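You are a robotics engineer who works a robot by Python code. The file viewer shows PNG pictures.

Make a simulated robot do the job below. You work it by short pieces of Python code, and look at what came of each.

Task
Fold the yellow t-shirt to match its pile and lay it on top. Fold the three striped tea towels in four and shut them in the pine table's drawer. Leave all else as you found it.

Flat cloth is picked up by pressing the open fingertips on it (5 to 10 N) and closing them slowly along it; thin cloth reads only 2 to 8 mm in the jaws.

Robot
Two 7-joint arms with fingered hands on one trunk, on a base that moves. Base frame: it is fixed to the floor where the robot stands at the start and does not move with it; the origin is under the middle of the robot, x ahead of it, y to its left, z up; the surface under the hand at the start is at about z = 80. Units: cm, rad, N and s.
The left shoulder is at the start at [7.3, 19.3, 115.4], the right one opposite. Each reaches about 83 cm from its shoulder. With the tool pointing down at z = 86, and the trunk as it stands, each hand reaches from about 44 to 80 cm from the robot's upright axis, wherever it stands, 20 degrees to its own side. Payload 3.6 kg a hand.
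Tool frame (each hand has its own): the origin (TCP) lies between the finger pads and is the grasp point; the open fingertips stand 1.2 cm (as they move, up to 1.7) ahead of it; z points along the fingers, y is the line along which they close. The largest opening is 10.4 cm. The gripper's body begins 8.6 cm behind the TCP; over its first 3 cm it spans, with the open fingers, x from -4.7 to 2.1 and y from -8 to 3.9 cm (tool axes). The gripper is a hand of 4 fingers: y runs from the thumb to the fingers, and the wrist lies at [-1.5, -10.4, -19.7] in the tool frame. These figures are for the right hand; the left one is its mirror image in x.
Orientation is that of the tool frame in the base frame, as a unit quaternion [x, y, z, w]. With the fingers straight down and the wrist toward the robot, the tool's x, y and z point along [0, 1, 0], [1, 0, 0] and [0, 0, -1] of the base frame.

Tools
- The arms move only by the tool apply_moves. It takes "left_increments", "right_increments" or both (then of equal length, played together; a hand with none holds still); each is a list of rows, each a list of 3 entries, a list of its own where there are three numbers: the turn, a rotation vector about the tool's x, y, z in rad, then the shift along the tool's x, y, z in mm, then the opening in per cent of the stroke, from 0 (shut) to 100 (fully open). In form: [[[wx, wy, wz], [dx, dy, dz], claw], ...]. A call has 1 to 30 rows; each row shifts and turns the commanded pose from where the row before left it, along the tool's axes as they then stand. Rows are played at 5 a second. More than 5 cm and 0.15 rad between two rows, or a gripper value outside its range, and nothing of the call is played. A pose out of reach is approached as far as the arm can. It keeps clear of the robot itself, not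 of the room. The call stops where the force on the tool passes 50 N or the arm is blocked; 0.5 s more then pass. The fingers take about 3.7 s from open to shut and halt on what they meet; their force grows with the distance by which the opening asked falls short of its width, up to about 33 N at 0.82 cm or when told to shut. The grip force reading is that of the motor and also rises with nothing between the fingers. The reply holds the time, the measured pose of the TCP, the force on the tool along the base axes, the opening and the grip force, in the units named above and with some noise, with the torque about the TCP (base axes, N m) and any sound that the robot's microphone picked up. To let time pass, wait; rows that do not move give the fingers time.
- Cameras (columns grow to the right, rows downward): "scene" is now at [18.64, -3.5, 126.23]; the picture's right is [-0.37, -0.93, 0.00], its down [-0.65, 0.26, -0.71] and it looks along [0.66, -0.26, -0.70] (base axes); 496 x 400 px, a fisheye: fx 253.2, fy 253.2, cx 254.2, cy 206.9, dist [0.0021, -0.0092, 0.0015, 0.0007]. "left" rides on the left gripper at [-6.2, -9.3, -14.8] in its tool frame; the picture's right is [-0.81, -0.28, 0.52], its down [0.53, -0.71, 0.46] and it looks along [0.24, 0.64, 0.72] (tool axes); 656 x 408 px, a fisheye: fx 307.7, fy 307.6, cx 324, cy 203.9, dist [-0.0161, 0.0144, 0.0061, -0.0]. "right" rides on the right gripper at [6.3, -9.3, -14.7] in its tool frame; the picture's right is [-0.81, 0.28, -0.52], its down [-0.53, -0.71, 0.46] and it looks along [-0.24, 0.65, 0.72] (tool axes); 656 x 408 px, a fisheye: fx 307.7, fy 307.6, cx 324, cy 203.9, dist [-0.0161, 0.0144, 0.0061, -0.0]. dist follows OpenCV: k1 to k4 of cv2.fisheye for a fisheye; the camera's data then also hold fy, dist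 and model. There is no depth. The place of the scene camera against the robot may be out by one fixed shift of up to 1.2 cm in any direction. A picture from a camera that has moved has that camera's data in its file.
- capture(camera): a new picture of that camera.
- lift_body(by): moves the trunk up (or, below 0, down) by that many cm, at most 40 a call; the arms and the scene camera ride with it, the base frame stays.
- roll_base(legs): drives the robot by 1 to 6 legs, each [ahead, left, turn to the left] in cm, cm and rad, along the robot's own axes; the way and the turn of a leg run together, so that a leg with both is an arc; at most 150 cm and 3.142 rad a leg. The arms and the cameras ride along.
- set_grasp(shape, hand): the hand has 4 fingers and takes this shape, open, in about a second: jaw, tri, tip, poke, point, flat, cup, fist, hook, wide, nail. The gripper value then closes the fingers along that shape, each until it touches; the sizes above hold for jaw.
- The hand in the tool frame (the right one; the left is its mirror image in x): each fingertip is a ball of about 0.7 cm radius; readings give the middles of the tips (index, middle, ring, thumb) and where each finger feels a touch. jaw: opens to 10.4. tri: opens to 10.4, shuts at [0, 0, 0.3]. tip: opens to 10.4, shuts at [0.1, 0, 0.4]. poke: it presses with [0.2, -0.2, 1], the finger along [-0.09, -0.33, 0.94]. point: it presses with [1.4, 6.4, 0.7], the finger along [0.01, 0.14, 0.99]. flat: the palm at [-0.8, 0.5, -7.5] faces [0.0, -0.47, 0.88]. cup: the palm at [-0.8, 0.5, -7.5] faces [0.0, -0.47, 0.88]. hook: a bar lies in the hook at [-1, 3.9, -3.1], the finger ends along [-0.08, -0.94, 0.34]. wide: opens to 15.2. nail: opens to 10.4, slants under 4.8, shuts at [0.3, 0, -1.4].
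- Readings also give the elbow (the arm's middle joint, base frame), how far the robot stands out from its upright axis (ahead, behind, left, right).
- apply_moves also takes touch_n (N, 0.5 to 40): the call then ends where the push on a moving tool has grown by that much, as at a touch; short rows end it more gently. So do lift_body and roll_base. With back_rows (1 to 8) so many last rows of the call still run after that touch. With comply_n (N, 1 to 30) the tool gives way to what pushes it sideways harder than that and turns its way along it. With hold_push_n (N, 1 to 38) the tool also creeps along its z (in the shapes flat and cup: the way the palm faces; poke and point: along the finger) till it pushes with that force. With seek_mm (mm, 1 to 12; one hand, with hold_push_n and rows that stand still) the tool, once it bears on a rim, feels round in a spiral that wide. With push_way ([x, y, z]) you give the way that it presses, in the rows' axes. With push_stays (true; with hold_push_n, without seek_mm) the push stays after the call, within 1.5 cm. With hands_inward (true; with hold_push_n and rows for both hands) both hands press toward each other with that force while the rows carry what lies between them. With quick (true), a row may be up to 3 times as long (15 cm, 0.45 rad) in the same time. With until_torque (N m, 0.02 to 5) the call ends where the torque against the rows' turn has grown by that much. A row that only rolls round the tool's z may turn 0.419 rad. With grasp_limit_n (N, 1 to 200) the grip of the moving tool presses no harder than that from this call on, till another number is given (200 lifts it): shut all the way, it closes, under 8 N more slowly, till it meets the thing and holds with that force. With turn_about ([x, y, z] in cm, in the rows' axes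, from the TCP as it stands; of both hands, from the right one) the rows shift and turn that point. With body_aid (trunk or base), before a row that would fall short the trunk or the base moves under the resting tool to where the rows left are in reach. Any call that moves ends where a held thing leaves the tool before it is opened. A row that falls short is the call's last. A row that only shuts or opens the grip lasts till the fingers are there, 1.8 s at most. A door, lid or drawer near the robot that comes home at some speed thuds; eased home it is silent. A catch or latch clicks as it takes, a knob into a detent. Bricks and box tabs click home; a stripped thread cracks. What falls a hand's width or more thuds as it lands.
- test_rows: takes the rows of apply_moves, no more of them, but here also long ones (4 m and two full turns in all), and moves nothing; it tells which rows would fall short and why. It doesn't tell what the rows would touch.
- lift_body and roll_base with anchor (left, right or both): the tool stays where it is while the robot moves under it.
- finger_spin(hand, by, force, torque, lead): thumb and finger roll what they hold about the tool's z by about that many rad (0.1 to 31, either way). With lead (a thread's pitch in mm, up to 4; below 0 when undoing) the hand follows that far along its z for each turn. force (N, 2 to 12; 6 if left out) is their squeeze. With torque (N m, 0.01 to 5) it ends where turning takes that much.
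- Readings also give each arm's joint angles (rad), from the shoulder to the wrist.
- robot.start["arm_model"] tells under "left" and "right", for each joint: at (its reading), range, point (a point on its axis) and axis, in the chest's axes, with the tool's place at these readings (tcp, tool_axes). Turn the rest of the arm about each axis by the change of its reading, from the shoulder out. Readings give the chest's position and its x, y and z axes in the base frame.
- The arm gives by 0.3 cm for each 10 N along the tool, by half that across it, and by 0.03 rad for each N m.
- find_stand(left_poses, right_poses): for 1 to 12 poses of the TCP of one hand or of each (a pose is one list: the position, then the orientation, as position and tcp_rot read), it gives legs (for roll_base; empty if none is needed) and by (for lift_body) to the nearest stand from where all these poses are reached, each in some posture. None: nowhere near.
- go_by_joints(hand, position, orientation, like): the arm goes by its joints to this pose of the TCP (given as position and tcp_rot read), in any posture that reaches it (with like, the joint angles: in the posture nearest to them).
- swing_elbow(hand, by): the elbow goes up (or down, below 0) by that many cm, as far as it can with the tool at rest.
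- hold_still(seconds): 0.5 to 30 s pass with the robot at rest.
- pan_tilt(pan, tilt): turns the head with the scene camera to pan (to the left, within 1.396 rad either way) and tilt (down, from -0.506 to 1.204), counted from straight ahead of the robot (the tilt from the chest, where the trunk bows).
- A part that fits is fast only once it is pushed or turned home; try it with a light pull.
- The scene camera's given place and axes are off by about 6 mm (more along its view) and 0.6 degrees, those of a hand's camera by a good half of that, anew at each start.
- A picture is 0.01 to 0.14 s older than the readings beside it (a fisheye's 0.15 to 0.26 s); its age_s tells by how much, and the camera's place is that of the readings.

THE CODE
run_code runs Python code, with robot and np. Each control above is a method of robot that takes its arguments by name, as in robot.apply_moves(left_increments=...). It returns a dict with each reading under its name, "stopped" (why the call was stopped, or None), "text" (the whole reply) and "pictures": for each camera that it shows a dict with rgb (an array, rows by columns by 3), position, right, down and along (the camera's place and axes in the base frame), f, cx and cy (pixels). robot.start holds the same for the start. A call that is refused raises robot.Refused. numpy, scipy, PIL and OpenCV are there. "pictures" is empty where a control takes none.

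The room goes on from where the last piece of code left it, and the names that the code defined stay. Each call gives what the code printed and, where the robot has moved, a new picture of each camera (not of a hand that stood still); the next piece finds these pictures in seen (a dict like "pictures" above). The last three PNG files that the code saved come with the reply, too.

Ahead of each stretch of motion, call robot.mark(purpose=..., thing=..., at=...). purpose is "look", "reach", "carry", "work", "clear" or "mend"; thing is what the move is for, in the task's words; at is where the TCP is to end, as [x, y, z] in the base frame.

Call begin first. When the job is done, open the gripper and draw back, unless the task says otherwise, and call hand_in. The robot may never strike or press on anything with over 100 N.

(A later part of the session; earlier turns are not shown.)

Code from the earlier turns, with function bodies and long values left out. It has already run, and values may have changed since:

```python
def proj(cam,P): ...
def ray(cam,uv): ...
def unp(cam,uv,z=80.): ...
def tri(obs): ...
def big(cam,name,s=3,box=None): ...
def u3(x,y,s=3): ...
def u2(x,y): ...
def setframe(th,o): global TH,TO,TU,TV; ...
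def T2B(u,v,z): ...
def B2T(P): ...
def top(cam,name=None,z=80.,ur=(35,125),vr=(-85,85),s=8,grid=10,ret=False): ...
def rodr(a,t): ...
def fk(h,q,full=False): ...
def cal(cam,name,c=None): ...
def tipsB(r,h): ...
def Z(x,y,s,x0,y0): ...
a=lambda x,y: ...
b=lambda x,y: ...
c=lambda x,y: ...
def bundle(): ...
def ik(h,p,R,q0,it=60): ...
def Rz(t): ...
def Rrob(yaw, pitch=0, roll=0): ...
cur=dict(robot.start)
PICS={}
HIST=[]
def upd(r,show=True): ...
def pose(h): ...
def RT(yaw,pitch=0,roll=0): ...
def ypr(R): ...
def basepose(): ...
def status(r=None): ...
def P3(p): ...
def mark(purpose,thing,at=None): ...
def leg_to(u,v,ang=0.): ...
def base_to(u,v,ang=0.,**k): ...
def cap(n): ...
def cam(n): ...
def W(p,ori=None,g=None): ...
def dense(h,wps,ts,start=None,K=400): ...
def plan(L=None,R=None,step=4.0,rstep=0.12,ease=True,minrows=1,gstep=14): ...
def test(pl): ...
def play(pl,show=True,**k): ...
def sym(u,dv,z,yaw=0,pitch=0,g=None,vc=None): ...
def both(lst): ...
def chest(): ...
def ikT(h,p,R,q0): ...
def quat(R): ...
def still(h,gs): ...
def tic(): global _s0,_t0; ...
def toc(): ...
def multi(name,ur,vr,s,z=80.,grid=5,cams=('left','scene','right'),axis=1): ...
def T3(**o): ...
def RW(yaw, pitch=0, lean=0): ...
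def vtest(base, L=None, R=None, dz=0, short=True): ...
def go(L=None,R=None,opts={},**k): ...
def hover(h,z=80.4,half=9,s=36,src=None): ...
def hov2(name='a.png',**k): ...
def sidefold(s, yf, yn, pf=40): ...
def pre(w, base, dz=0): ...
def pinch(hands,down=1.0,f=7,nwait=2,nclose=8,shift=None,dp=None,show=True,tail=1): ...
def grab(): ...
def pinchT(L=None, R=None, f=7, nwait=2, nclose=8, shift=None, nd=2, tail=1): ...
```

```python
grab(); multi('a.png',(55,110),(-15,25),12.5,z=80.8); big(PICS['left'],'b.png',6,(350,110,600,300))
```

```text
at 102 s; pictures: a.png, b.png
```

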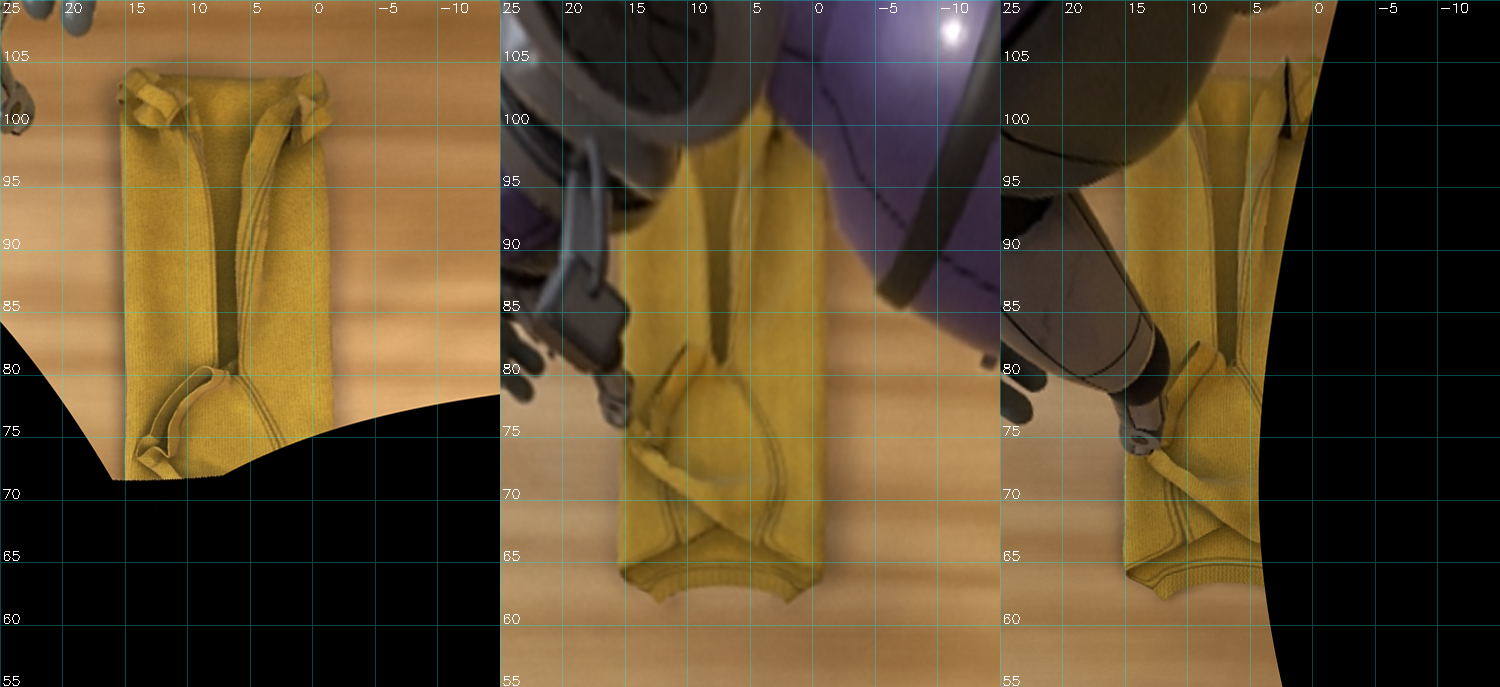

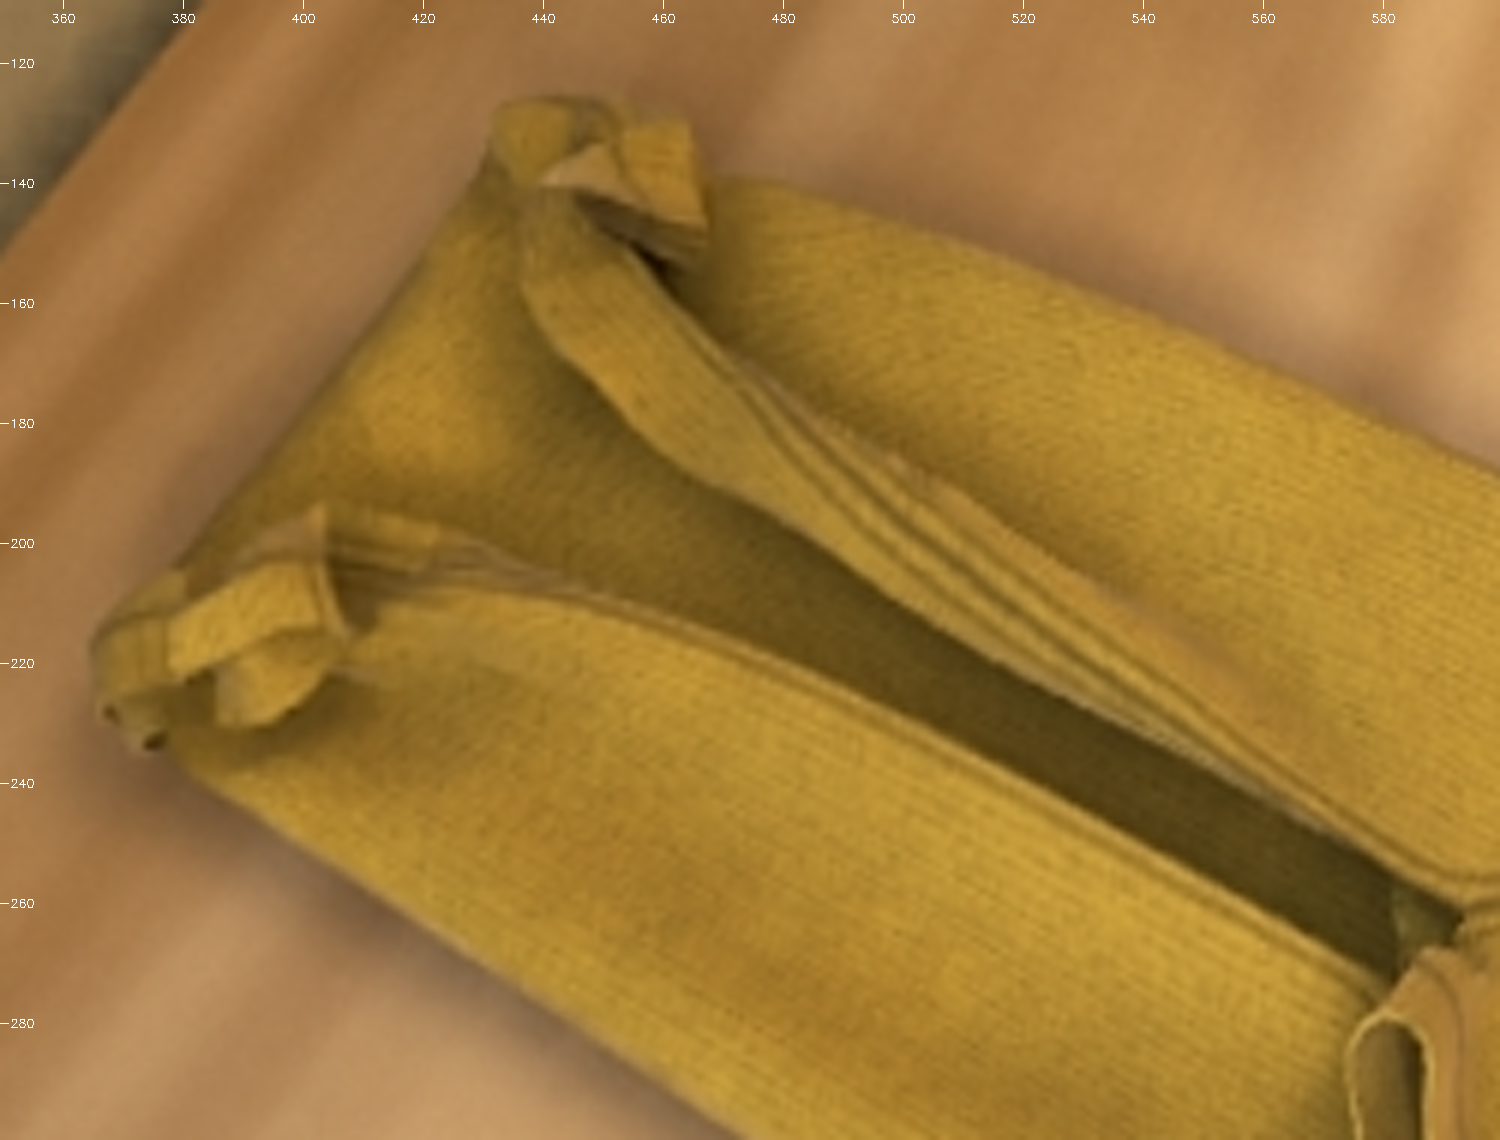

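```python
tic()
mark('reach','yellow t-shirt',(69.3,7,82.3))
go(L=[W((94,10,90),RW(-75,8),80),W((94.8,6.9,86),RW(-88,10),100),W((94.8,6.9,82.9),RW(-90,10),100)],
   R=[W((69.5,8,89),RT(85,0),80),W((69.3,7,86),RT(88,0),100),W((69.3,7,83.2),RT(88,0),100)],gstep=7)
play({'right_increments':[[[0,0,0],[0,0,4],100]]*2+[[[0,0,0],[0,0,0],100]]*3},hold_push_n=7)
print(B2T(tipsB(cur,'left')).round(1),B2T(tipsB(cur,'right')).round(1))
toc()
```

```text
L [94.9  7.  82.9] ypr [-90.  -0.  10.] w 9.88 gf 0.0 F [-0.2  0.2  0.3] q [1.61, 0.88, -1.23, 1.37, 1.68, -0.92, -0.95] elb [ 71.  36. 106.]
  R [69.3  7.  83.1] ypr [88.  0. -0.] w 10.09 gf 0.1 F [-0.4  0.   0.2] q [1.63, 0.25, -1.46, 1.76, 1.44, -1.06, -0.51] elb [ 55. -28. 102.]
  base [30.78   7.421 -0.374] t 104.8 chest [ 36.    5.5 116.3]
  L [94.9  7.  82.9] ypr [-90.  -0.  10.] w 9.88 gf 0.0 F [0.  0.  0.2] q [1.61, 0.88, -1.23, 1.37, 1.68, -0.92, -0.95] elb [ 71.  36. 106.]
  R [69.4  7.1 81.3] ypr [88.  1. -0.] w 10.22 gf 0.0 F [-1.2 -0.9  4.6] q [1.6, 0.25, -1.48, 1.73, 1.42, -1.03, -0.55] elb [ 54. -28. 101.]
  base [30.78   7.421 -0.374] t 106.2 chest [ 36.    5.5 116.3]
[[94.4  1.2 82.4]
 [96.2  1.1 82.6]
 [97.6  0.9 83.4]
 [94.8 12.9 82.7]] [[68.9 12.7 81. ]
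 [70.7 13.  81.1]
 [72.3 13.  81.3]
 [69.2  1.1 81.2]]
wall 73 s for sim 4.3 s; now 03:31
at 106 s; pictures: scene, right, left
```

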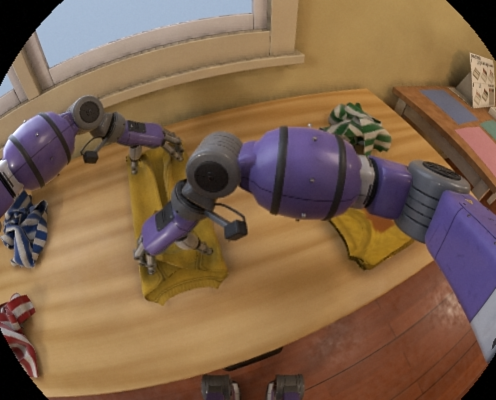

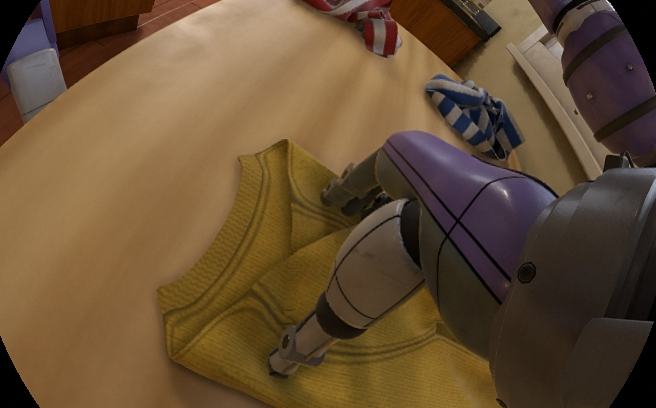

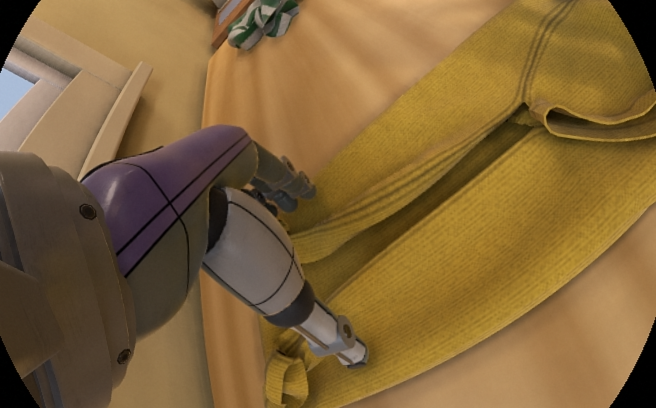

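```python
tic()
mark('work','yellow t-shirt',(106,7,81.9))
go(L=[W((96.5,7,82.0),RW(-90,10)),W((101,7,81.9),RW(-90,14)),W((106,7,81.8),RW(-90,24)),W((104,9,87),RW(-80,20)),W((92,14,94),RW(-50,5),50)],step=2.2)
toc()
```

```text
L [92. 14. 94.] ypr [-50.   3.   4.] w 5.54 gf 0.0 F [ 0.1 -0.2  0.2] q [1.73, 1.25, -1.22, 1.88, 1.32, -0.93, 0.13] elb [ 66.  45. 112.]
  R [69.4  7.1 81.4] ypr [88.  1. -0.] w 9.46 gf 0.0 F [-0.4 -0.8  5.1] q [1.6, 0.25, -1.48, 1.73, 1.42, -1.03, -0.55] elb [ 54. -28. 101.]
  base [30.78   7.421 -0.374] t 110.4 chest [ 36.    5.5 116.3]
wall 151 s for sim 4.2 s; now 03:34
at 111 s; pictures: scene, right, left
```

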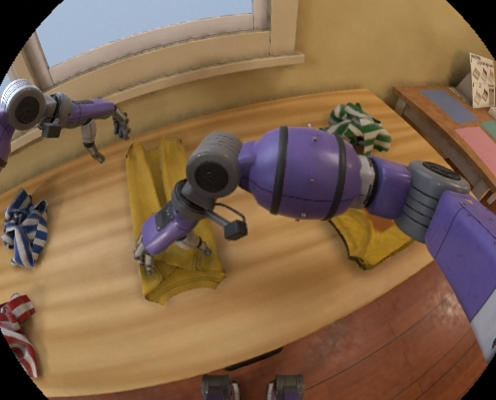

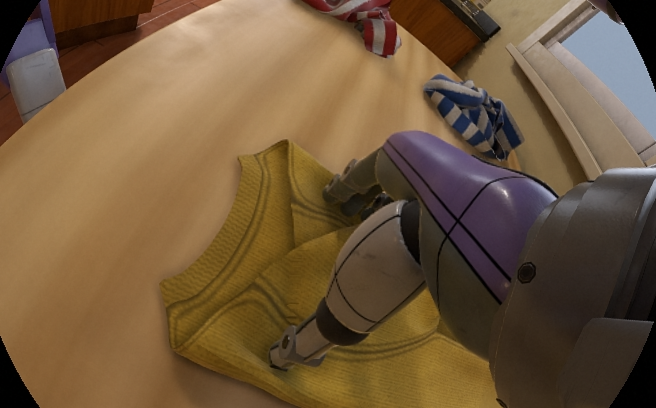

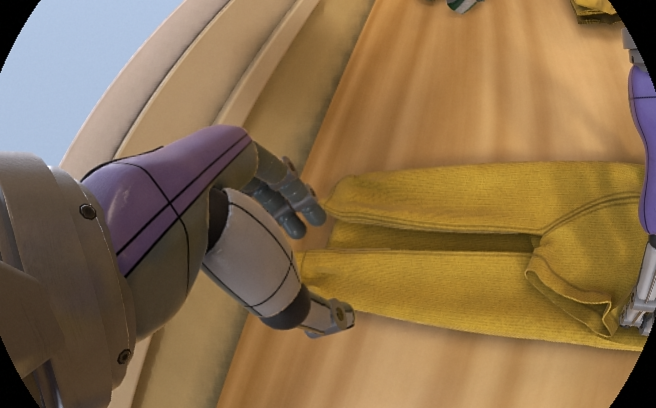

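```python
grab(); multi('a.png',(55,112),(-15,25),12,z=80.8)
tic()
mark('work','yellow t-shirt',(51,7.1,81.4))
u0,v0,a0=basepose()
base_to(u0-18.2,v0,a0)
toc()
```

```text
L [73.7 14.1 94. ] ypr [-50.   3.   4.] w 5.21 gf 0.0 F [-0.1 -0.1  0. ] q [1.73, 1.25, -1.22, 1.88, 1.32, -0.93, 0.13] elb [ 48.  45. 112.]
  R [51.   7.2 81.4] ypr [88.  1. -0.] w 9.21 gf 0.0 F [-1.2 -0.5  5.3] q [1.6, 0.25, -1.48, 1.73, 1.42, -1.03, -0.55] elb [ 36. -28. 101.]
  base [12.279  7.357 -0.372] t 115.0 chest [ 17.7   5.4 116.3]
wall 165 s for sim 4.6 s; now 03:37
at 115 s; pictures: scene, right, left, a.png
```

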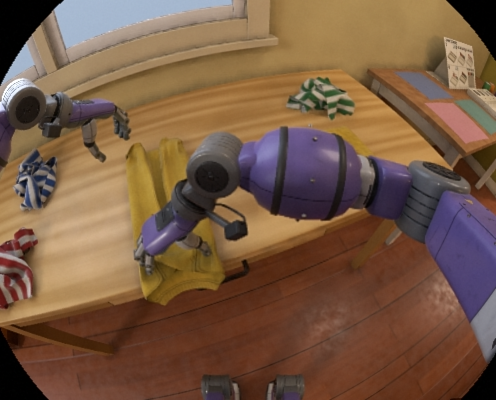

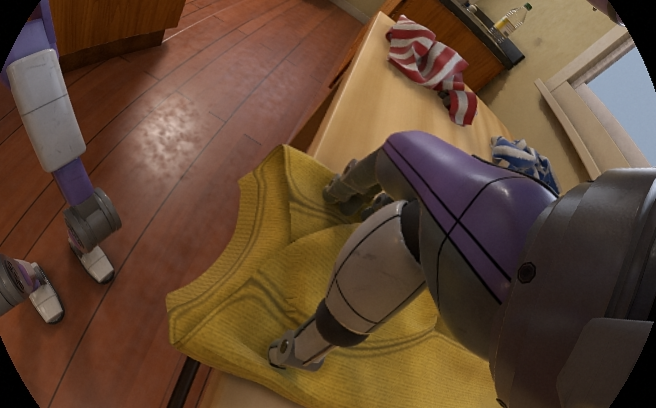

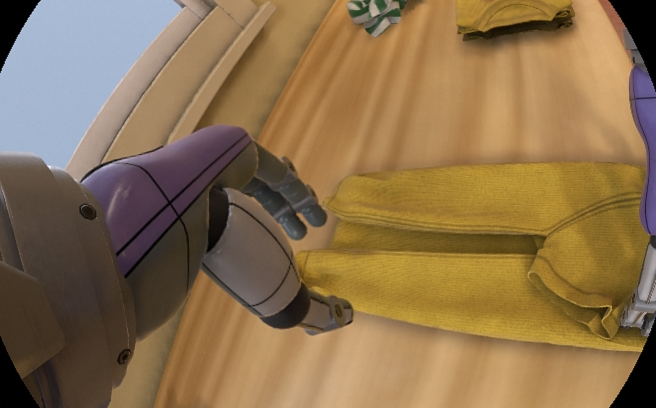

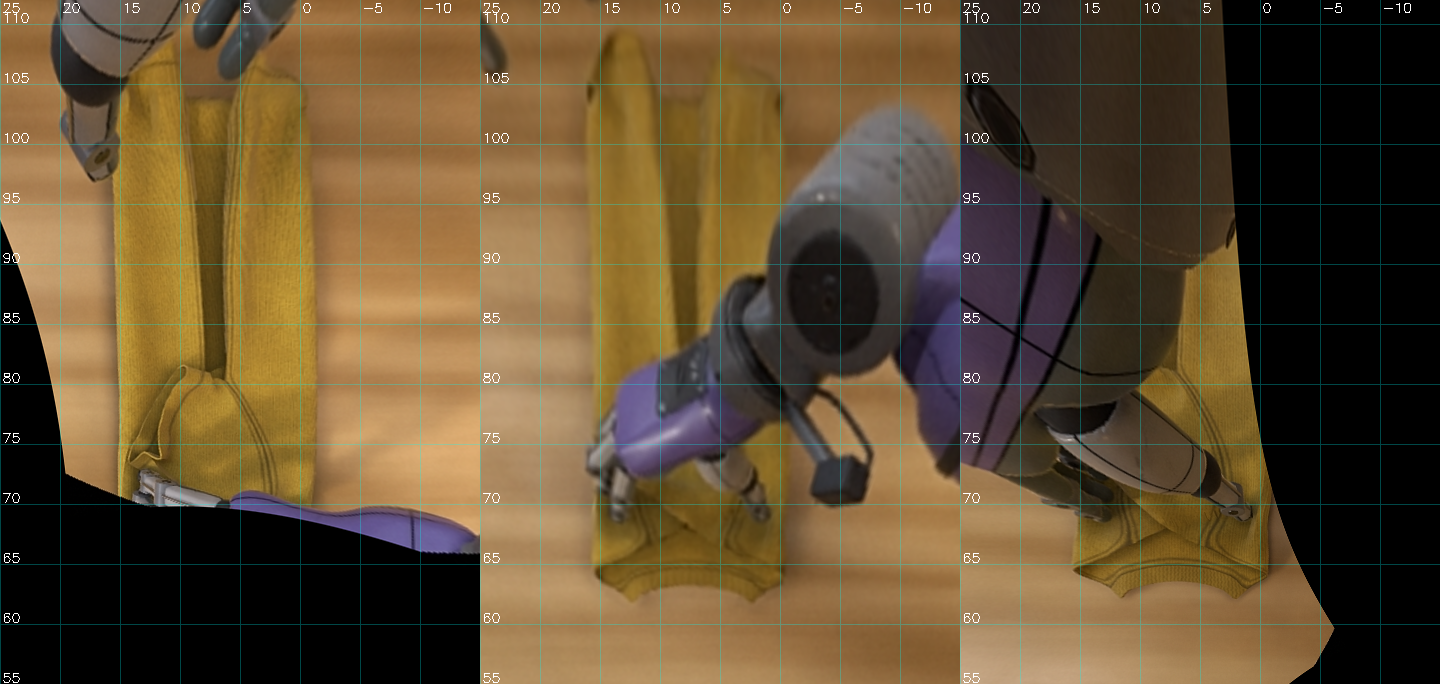

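```python
grab(); multi('a.png',(38,95),(-15,25),12,z=80.8)
vc=7.2
for u0 in (9,11,13):
  for yaw in (25,35,45):
    print(u0,yaw,vtest((u0,vc,0),**both([sym(80,9,92,yaw,0,vc=vc),sym(83,5.6,81,yaw,2,vc=vc),sym(76,5.6,94,yaw,5,vc=vc),sym(65,5.6,98,yaw,10,vc=vc),sym(54,5.6,93,yaw,10,vc=vc),sym(48,5.6,84,yaw,10,vc=vc)])))
```

```text
9 25 every row is in reach
9 35 every row is in reach
9 45 left hand would fall short: row 2 (row 2: the arm is stretched; short by 2.8 cm and 0.0 rad; another posture of the arm reaches the last pose; with body_aid the robot looks for a place from which the rows are in reach) || right hand would fall short: row 2 (row 2: the arm is stretched; short by 2.8 cm and 0.017 rad; another posture of the arm reaches the last pose; with body_aid the robot looks for a place from which the rows are in reach)
11 25 left hand would fall short: row 6 (row 6: joint 4 at its end (1 is at the shoulder); short by 7.2 cm and 0.0 rad; the last pose is in reach with the trunk moved by 5.0 cm; with body_aid the robot looks for a place from which the r || right hand would fall short: row 6 (row 6: joint 4 at its end (1 is at the shoulder); short by 8.0 cm and 0.0 rad; the last pose is in reach with the trunk moved by 5.0 cm; with body_aid the robot looks for a place from which the 
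11 35 left hand would fall short: row 6 (row 6: joint 4 at its end (1 is at the shoulder); short by 4.8 cm and 0.0 rad; the last pose is in reach with the trunk moved by 5.0 cm; with body_aid the robot looks for a place from which the r || right hand would fall short: row 6 (row 6: joint 4 at its end (1 is at the shoulder); short by 5.7 cm and 0.0 rad; the last pose is in reach with the trunk moved by 5.0 cm; with body_aid the robot looks for a place from which the 
11 45 every row is in reach
13 25 left hand would fall short: row 5, 6 (row 5: joint 4 at its end (1 is at the shoulder); short by 1.1 cm and 0.0 rad; the last pose is in reach with the trunk moved by 5.0 cm; with body_aid the robot looks for a place from which th || right hand would fall short: row 5, 6 (row 5: joint 4 at its end (1 is at the shoulder); short by 1.3 cm and 0.0 rad; the last pose is in reach with the trunk moved by 5.0 cm; with body_aid the robot looks for a place from which t
13 35 left hand would fall short: row 5, 6 (row 5: joint 4 at its end (1 is at the shoulder); short by 0.4 cm and 0.0 rad; the last pose is in reach with the trunk moved by 5.0 cm; with body_aid the robot looks for a place from which th || right hand would fall short: row 5, 6 (row 5: joint 4 at its end (1 is at the shoulder); short by 0.6 cm and 0.0 rad; the last pose is in reach with the trunk moved by 5.0 cm; with body_aid the robot looks for a place from which t
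13 45 left hand would fall short: row 6 (row 6: joint 4 at its end (1 is at the shoulder); short by 8.5 cm and 0.0 rad; the last pose is in reach with the trunk moved by 5.0 cm; with body_aid the robot looks for a place from which the r || right hand would fall short: row 6 (row 6: joint 4 at its end (1 is at the shoulder); short by 9.2 cm and 0.0 rad; the last pose is in reach with the trunk moved by 5.0 cm; with body_aid the robot looks for a place from which the
at 119 s; pictures: scene, a.png
```

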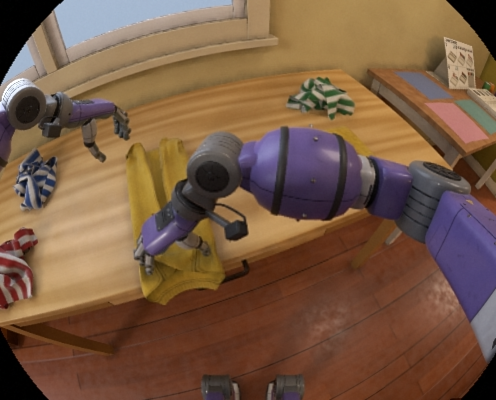

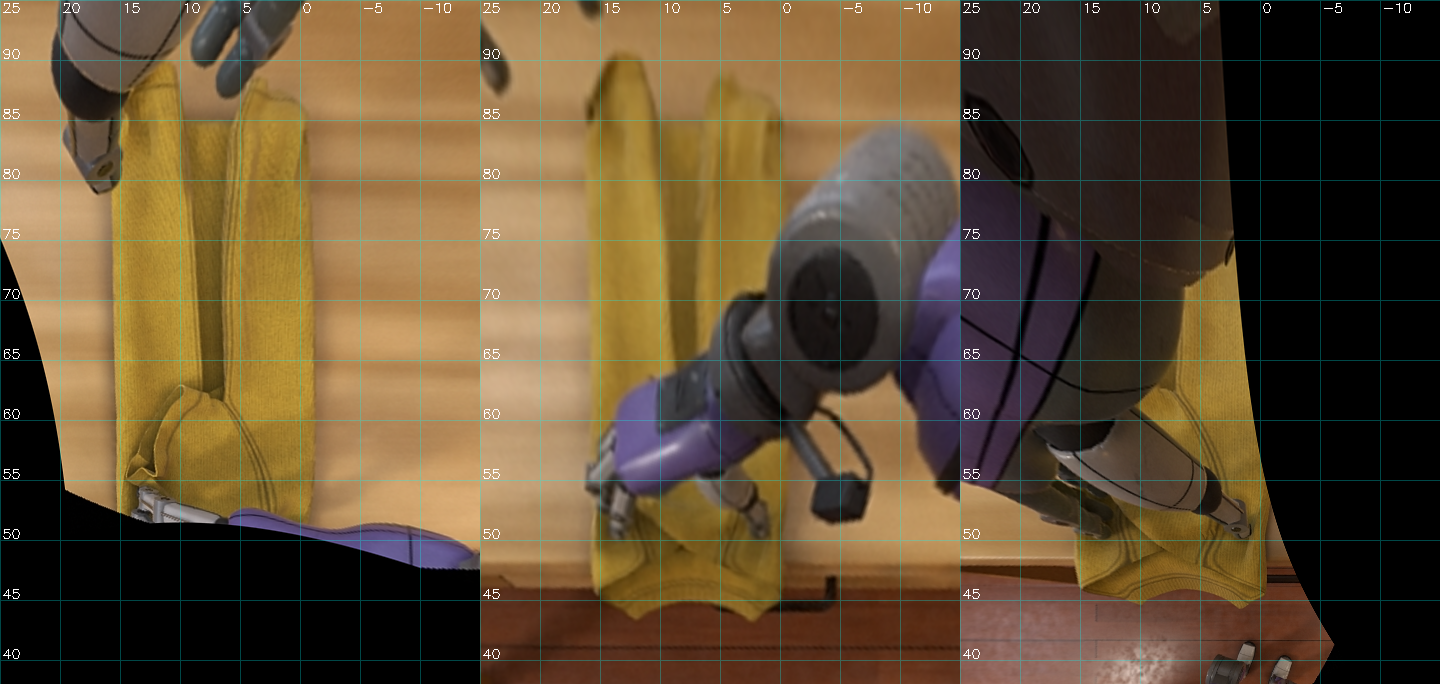

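```python
tic()
vc=7.4; B=(9.3,vc,0)
mark('reach','yellow t-shirt',(82.5,vc-5.4,83))
l,r_=sym(77,11,93,32,2,50,vc=vc)
go(R=[W((51,7.1,86),RT(85,0),85),pre(r_,B)],L=[W((73.7,12,94),RT(-50,3),50),pre(l,B)],step=4.5,rstep=0.14,gstep=7)
base_to(*B)
toc()
```

```text
L [79.4 -7.  93. ] ypr [-53.   2.   1.] w 5.21 gf 0.0 F [-0.2 -0.1  0.2] q [1.85, 0.56, -1.26, 1.28, 1.23, -1.02, 0.14] elb [ 57.  26. 110.]
  R [ 71.4 -27.5  93. ] ypr [11.  2. -1.] w 5.19 gf 0.1 F [-0.3  0.3  0.5] q [1.8, 0.55, -1.18, 1.28, 1.18, -1.06, 0.11] elb [ 33. -36. 109.]
  base [12.243  7.365 -0.372] t 123.1 chest [ 17.6   5.5 116.3]
  L [77.2 18.2 93. ] ypr [-32.   2.   1.] w 5.21 gf 0.2 F [0.1 0.  0. ] q [1.85, 0.56, -1.26, 1.28, 1.22, -1.01, 0.14] elb [ 44.  41. 110.]
  R [77.1 -3.9 93. ] ypr [32.  2. -1.] w 5.19 gf 0.1 F [-0.7 -0.1  0.5] q [1.8, 0.55, -1.18, 1.28, 1.18, -1.06, 0.11] elb [ 44. -26. 109.]
  base [9.568e+00 7.792e+00 1.000e-03] t 124.8 chest [ 15.2   7.5 116.3]
wall 73 s for sim 9.8 s; now 03:42
at 125 s; pictures: scene, right, left
```

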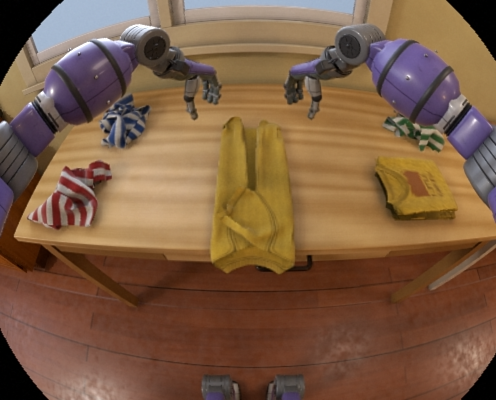

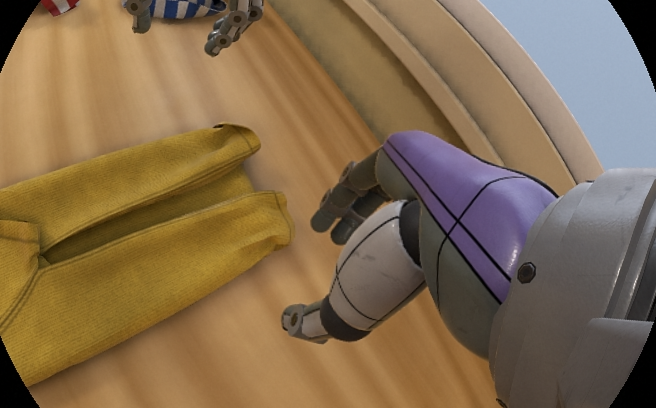

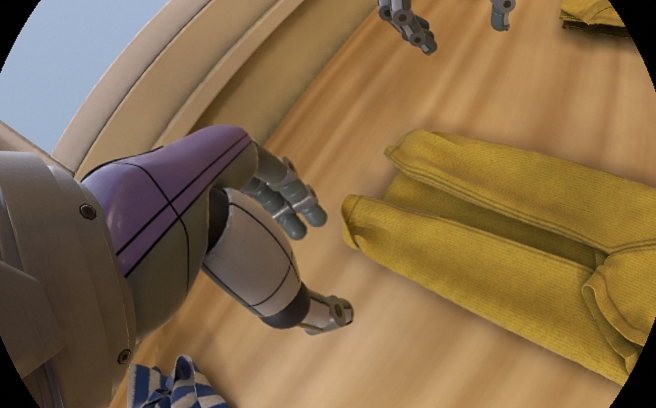

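```python
grab(); multi('a.png',(38,95),(-12,28),12.5,z=80.8); multi('b.png',(72,94),(-4,19),22,z=81.2,grid=2)
```

```text
at 125 s; pictures: a.png, b.png
```

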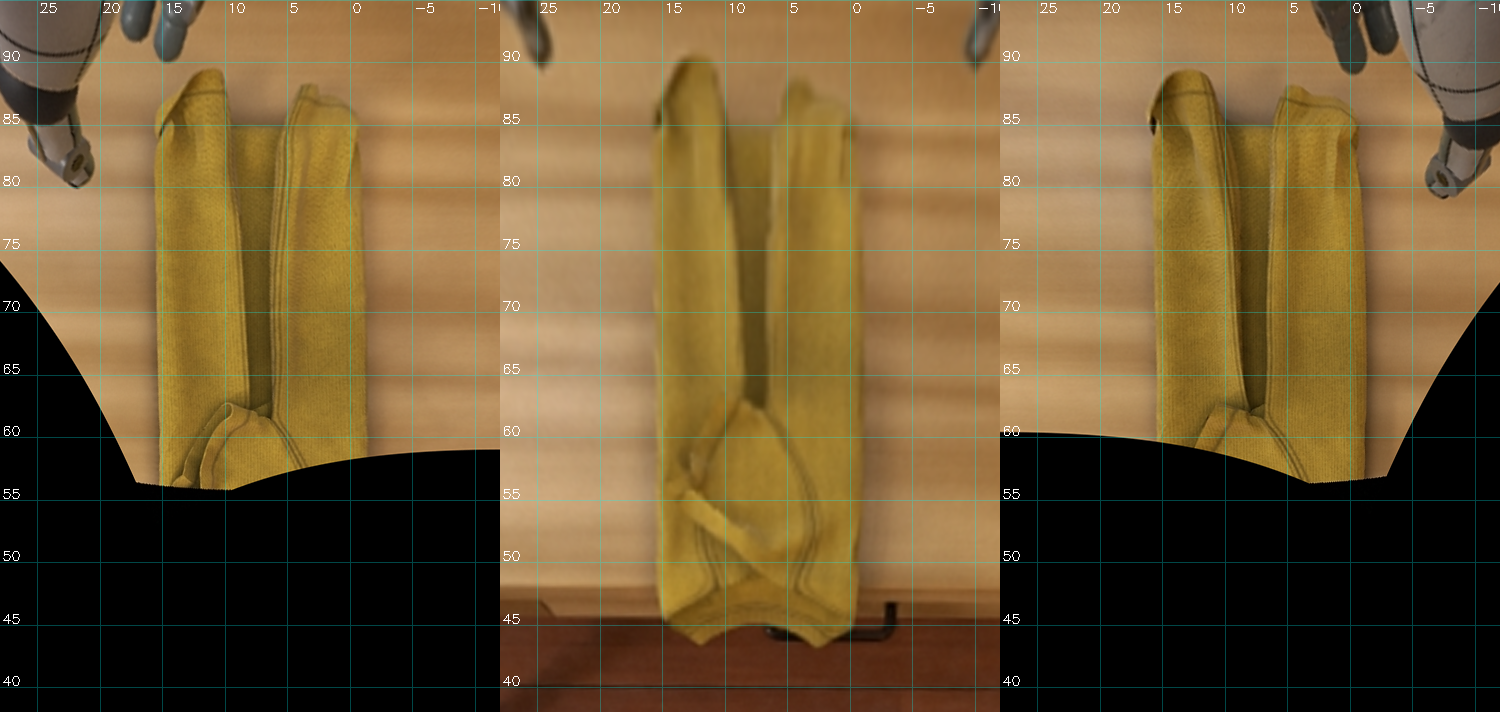

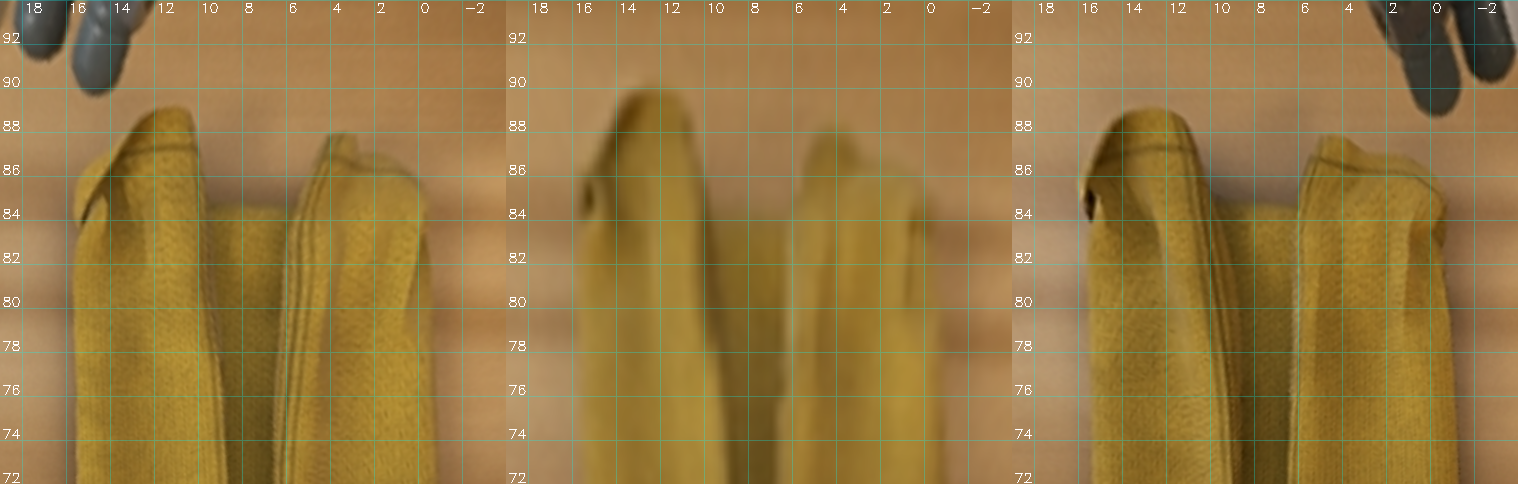

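```python
tic()
vc=7.6
mark('reach','yellow t-shirt',(83.3,vc+5.3,81.3))
go(**both([sym(82,6.5,87,30,3,42,vc=vc),sym(83.3,5.3,83.6,30,3,42,vc=vc)]))
l,r_=sym(83.3,5.3,81.8,30,3,vc=vc)
pinchT(L=l[:2],R=r_[:2],shift={'left':-1.2,'right':-1.2},nd=2,nwait=2)
toc()
```

```text
L [83.2 13.  83.6] ypr [-30.   2.   1.] w 4.35 gf 0.1 F [-0.2  0.   0.3] q [1.77, 0.16, -1.24, 0.62, 1.23, -0.79, -0.13] elb [ 47.  29. 107.]
  R [83.2  2.4 83.6] ypr [30.  3. -2.] w 4.4 gf 0.0 F [-0.1 -0.3  0.6] q [1.75, 0.14, -1.17, 0.62, 1.16, -0.81, -0.14] elb [ 47. -14. 106.]
  base [9.559e+00 7.788e+00 1.000e-03] t 126.3 chest [ 15.1   7.5 116.3]
  L [82.5 13.2 81.3] ypr [-30.   4.   2.] w 1.82 gf 11.9 F [ 2.  -2.7  7.8] q [1.71, 0.2, -1.24, 0.69, 1.19, -0.74, -0.09] elb [ 46.  30. 105.]
  R [82.5  1.9 81.2] ypr [30.  3. -1.] w 1.6 gf 12.0 F [1.8 2.3 7.5] q [1.7, 0.18, -1.17, 0.67, 1.13, -0.77, -0.11] elb [ 46. -15. 105.]
  base [9.559e+00 7.788e+00 1.000e-03] t 129.5 chest [ 15.    7.5 116.3]
left_increments [[-0.65, 1.4, 0.25], [1.11, 1.47, 0.27], [2.7, 1.11, 0.14], [-0.06, -0.61, -0.02]]
right_increments [[0.61, 1.39, 0.39], [-1.14, 1.52, 0.28], [-2.67, 1.06, 0.04], [0.17, -0.69, 0.03]]
wall 159 s for sim 4.7 s; now 03:45
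at 130 s; pictures: scene, right, left
```

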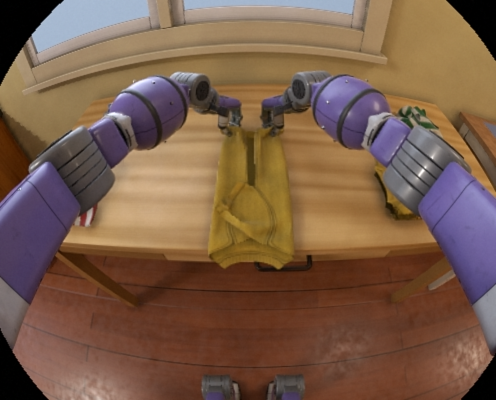

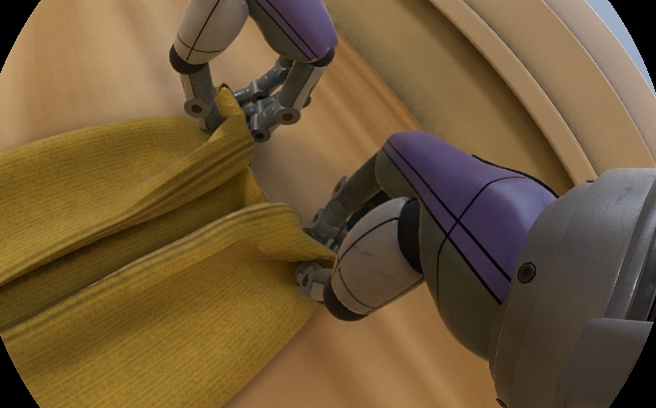

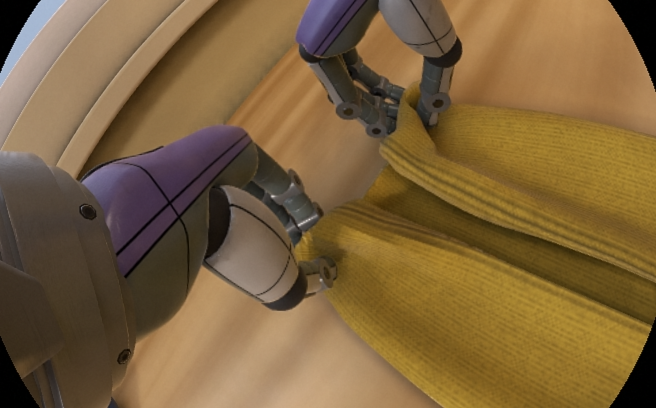

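```python
tic()
vc=7.5
mark('work','yellow t-shirt',(51,vc+6,84))
go(**both([sym(78,5.9,89.5,30,5,vc=vc),sym(67.5,6.1,95,28,10,vc=vc),sym(57,6.1,91.5,25,14,vc=vc),sym(51,6.1,84.5,25,14,vc=vc)]),step=2.8)
toc()
```

```text
L [50.8 13.6 84.4] ypr [-26.  12.   6.] w 0.77 gf 12.2 F [ 0.2 -2.7  0.5] q [1.4, 0.84, -1.47, 2.45, 0.15, -1.36, 1.14] elb [ 35.  48. 101.]
  R [50.8  1.3 84.2] ypr [25. 12. -6.] w 1.18 gf 11.9 F [-0.1  2.5  0.7] q [1.31, 0.83, -1.38, 2.45, 0.13, -1.36, 1.09] elb [ 34. -33. 100.]
  base [9.559e+00 7.788e+00 1.000e-03] t 133.6 chest [ 15.1   7.5 116.3]
wall 186 s for sim 4.1 s; now 03:48
at 134 s; pictures: scene, right, left
```

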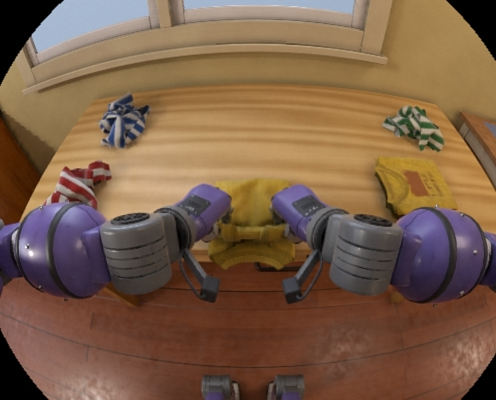

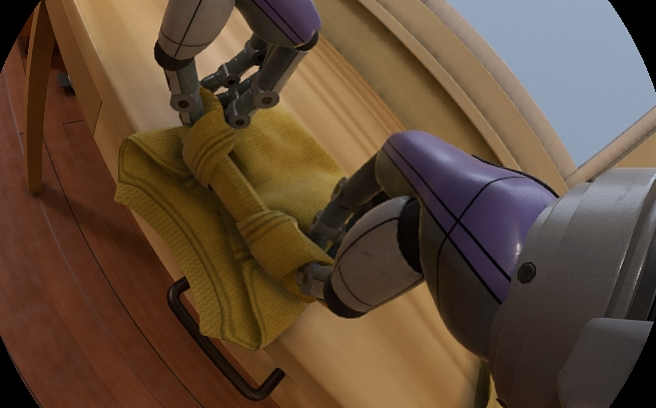

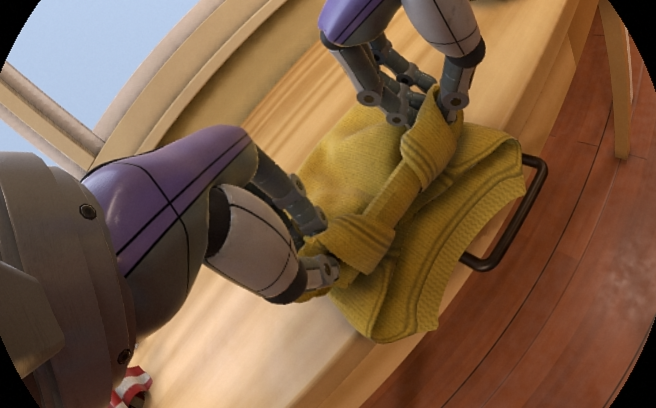

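```python
grab(); multi('a.png',(38,74),(-8,24),15.5,z=81.2,grid=2)
```

```text
at 134 s; pictures: a.png
```

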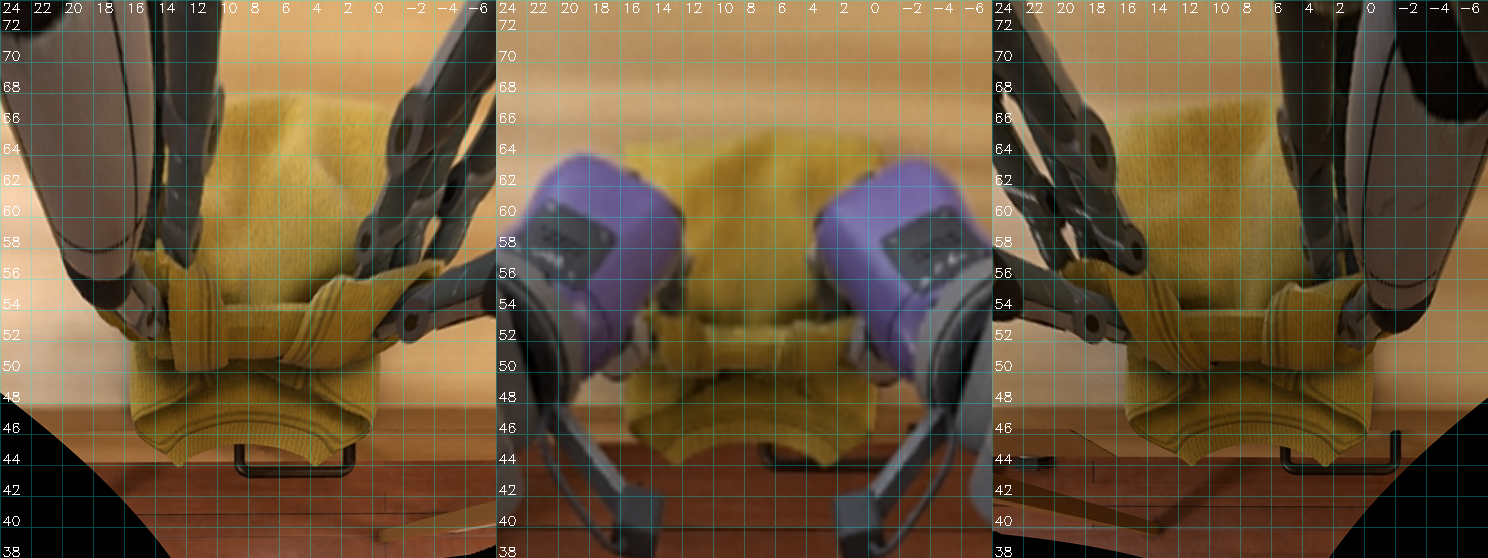

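```python
tic()
vc=7.7
mark('work','yellow t-shirt',(54,vc+5.6,83))
go(**both([sym(52.6,6.0,83.6,25,10,0,vc=vc),sym(53.2,5.9,83.8,25,2,28,vc=vc),sym(54.6,5.8,84.2,23,-8,48,vc=vc),sym(54.6,5.8,83.0,22,-10,50,vc=vc)]),step=1.5,gstep=7)
print(B2T(tipsB(cur,'left')).round(1),B2T(tipsB(cur,'right')).round(1))
toc()
```

```text
L [54.6 13.5 83.1] ypr [-22.  -9.  -4.] w 5.04 gf 0.1 F [-0.8  0.   1.3] q [1.56, 0.75, -1.36, 2.1, 0.81, -1.29, 0.98] elb [ 39.  46. 104.]
  R [54.6  1.8 83. ] ypr [22. -9.  4.] w 5.05 gf 0.1 F [-0.4 -0.3  1.3] q [1.47, 0.72, -1.25, 2.09, 0.78, -1.35, 0.92] elb [ 38. -30. 102.]
  base [9.559e+00 7.788e+00 1.000e-03] t 136.4 chest [ 15.1   7.5 116.4]
[[57.2 11.7 82.2]
 [57.9 13.4 82.1]
 [58.7 14.9 82.3]
 [51.5 14.8 83.4]] [[57.3  3.6 82.1]
 [58.   2.  82. ]
 [58.6  0.3 82.3]
 [51.5  0.4 83.2]]
wall 151 s for sim 2.8 s; now 03:51
at 137 s; pictures: scene, right, left
```

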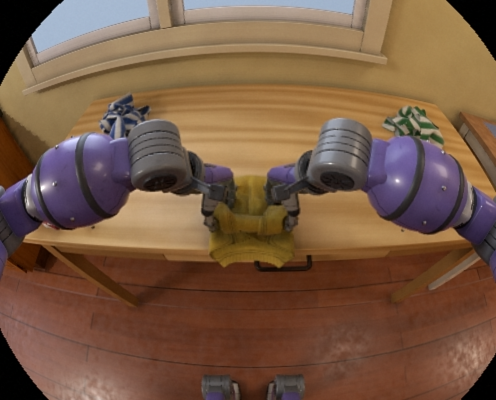

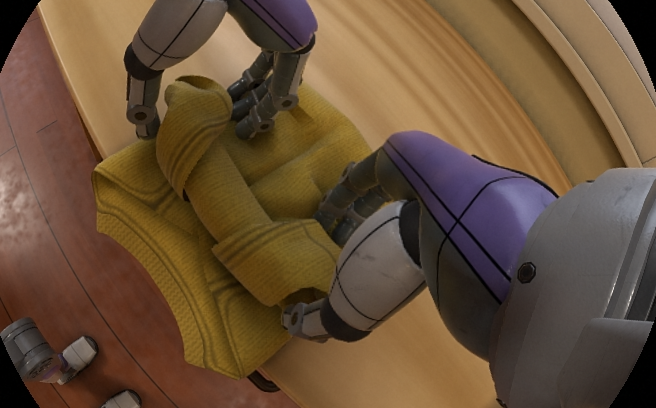

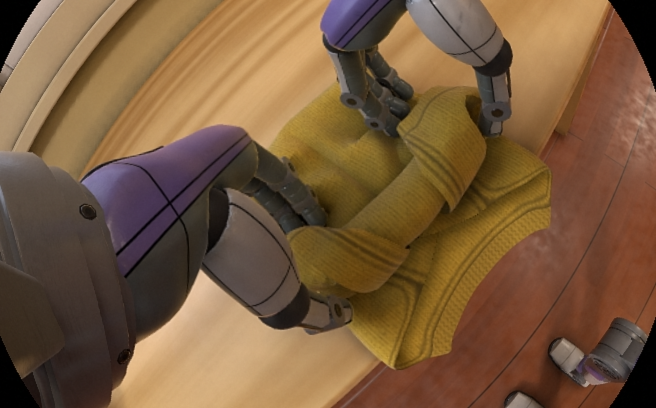

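```python
tic()
mark('work','yellow t-shirt',(40,vc+5.8,83.8))
go(**both([sym(54.3,5.8,82.6,22,-10,50,vc=vc),sym(52.3,5.8,82.6,22,-10,50,vc=vc),sym(52.3,5.8,83.7,22,-10,50,vc=vc)]),step=0.9)
u0,v0,a0=basepose()
base_to(u0-12,v0,a0)
toc()
```

```text
L [52.4 13.6 83.6] ypr [-22.  -9.  -3.] w 5.12 gf 0.1 F [ 0.  -0.1  0.3] q [1.55, 0.77, -1.36, 2.19, 0.79, -1.34, 1.03] elb [ 38.  46. 104.]
  R [52.3  1.9 83.6] ypr [22. -9.  4.] w 5.1 gf 0.1 F [-0.5 -0.7  0.3] q [1.47, 0.74, -1.27, 2.19, 0.77, -1.39, 0.99] elb [ 38. -31. 102.]
  base [9.546e+00 7.794e+00 1.000e-03] t 138.8 chest [ 15.1   7.5 116.3]
  L [40.1 13.6 83.6] ypr [-22.  -9.  -3.] w 5.19 gf 0.0 F [-0.2 -0.2  0. ] q [1.55, 0.77, -1.36, 2.19, 0.79, -1.34, 1.03] elb [ 26.  46. 103.]
  R [40.1  1.9 83.6] ypr [23. -9.  4.] w 5.08 gf 0.0 F [-0.6 -0.4  0. ] q [1.47, 0.74, -1.27, 2.19, 0.77, -1.39, 0.99] elb [ 26. -31. 102.]
  base [-2.636e+00  7.629e+00 -2.000e-03] t 147.2 chest [  2.9   7.5 116.3]
wall 463 s for sim 10.8 s; now 04:00
at 147 s; pictures: scene, right, left
```

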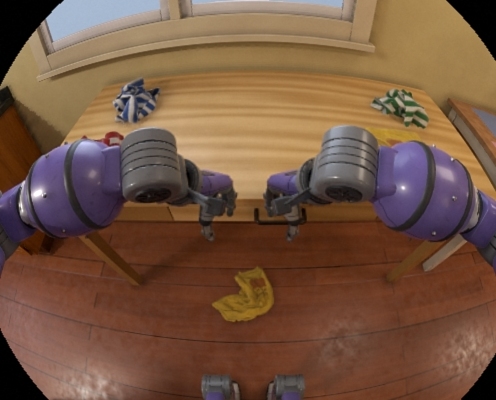

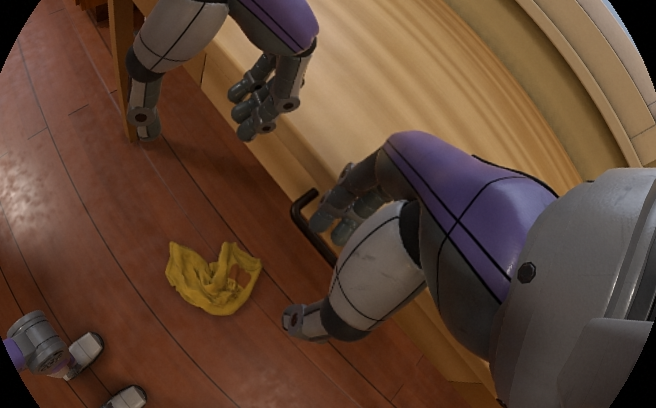

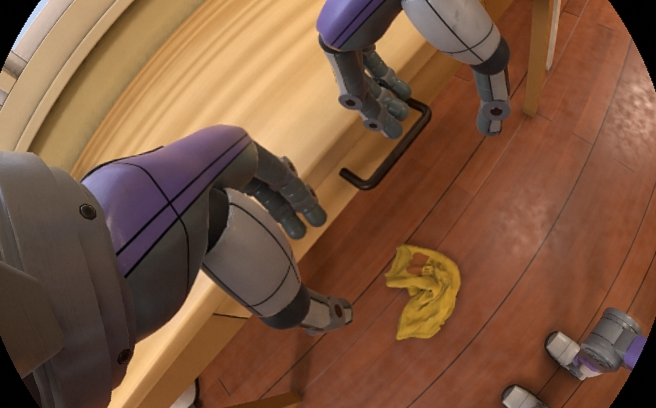

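```python
grab(); print(HIST[-1]['text'][:300]); print([ (k,v) for k,v in HIST[-1].items() if 'sound' in k])
multi('a.png',(15,65),(-15,35),10,z=2,grid=5)
big(PICS['right'],'b.png',9,(150,225,280,330)); big(PICS['left'],'c.png',9,(370,230,480,355))
for u in (35,40,45):
  for pt in (0,25):
    try:
        r=robot.find_stand(right_poses=[P3((u,5,2)).tolist()+quat(RT(0,pt))]); print(u,pt,r['text'][:400])
    except Exception as e: print(e)
```

```text
time_s: 147.2
left_position: [42.34, -1.18, 83.63]
left_tcp_rot: [0.912, 0.402, -0.059, -0.062]
left_contact_force: [-0.2, -0.1, 0.0]
left_ft_torque: [0.01, 0.0, 0.02]
left_gripper_width: 5.19
left_finger_force: 0.0
left_shape: jaw
left_fingertips: [[-0.65, 3.32, 0.4], [1.06, 3.35, 0.37], [2.83, 3.3
[]
35 0 legs: None
by: None
35 25 legs: None
by: None
40 0 legs: None
by: None
40 25 legs: None
by: None
45 0 legs: None
by: None
45 25 legs: None
by: None
at 147 s; pictures: scene, a.png, b.png, c.png
```

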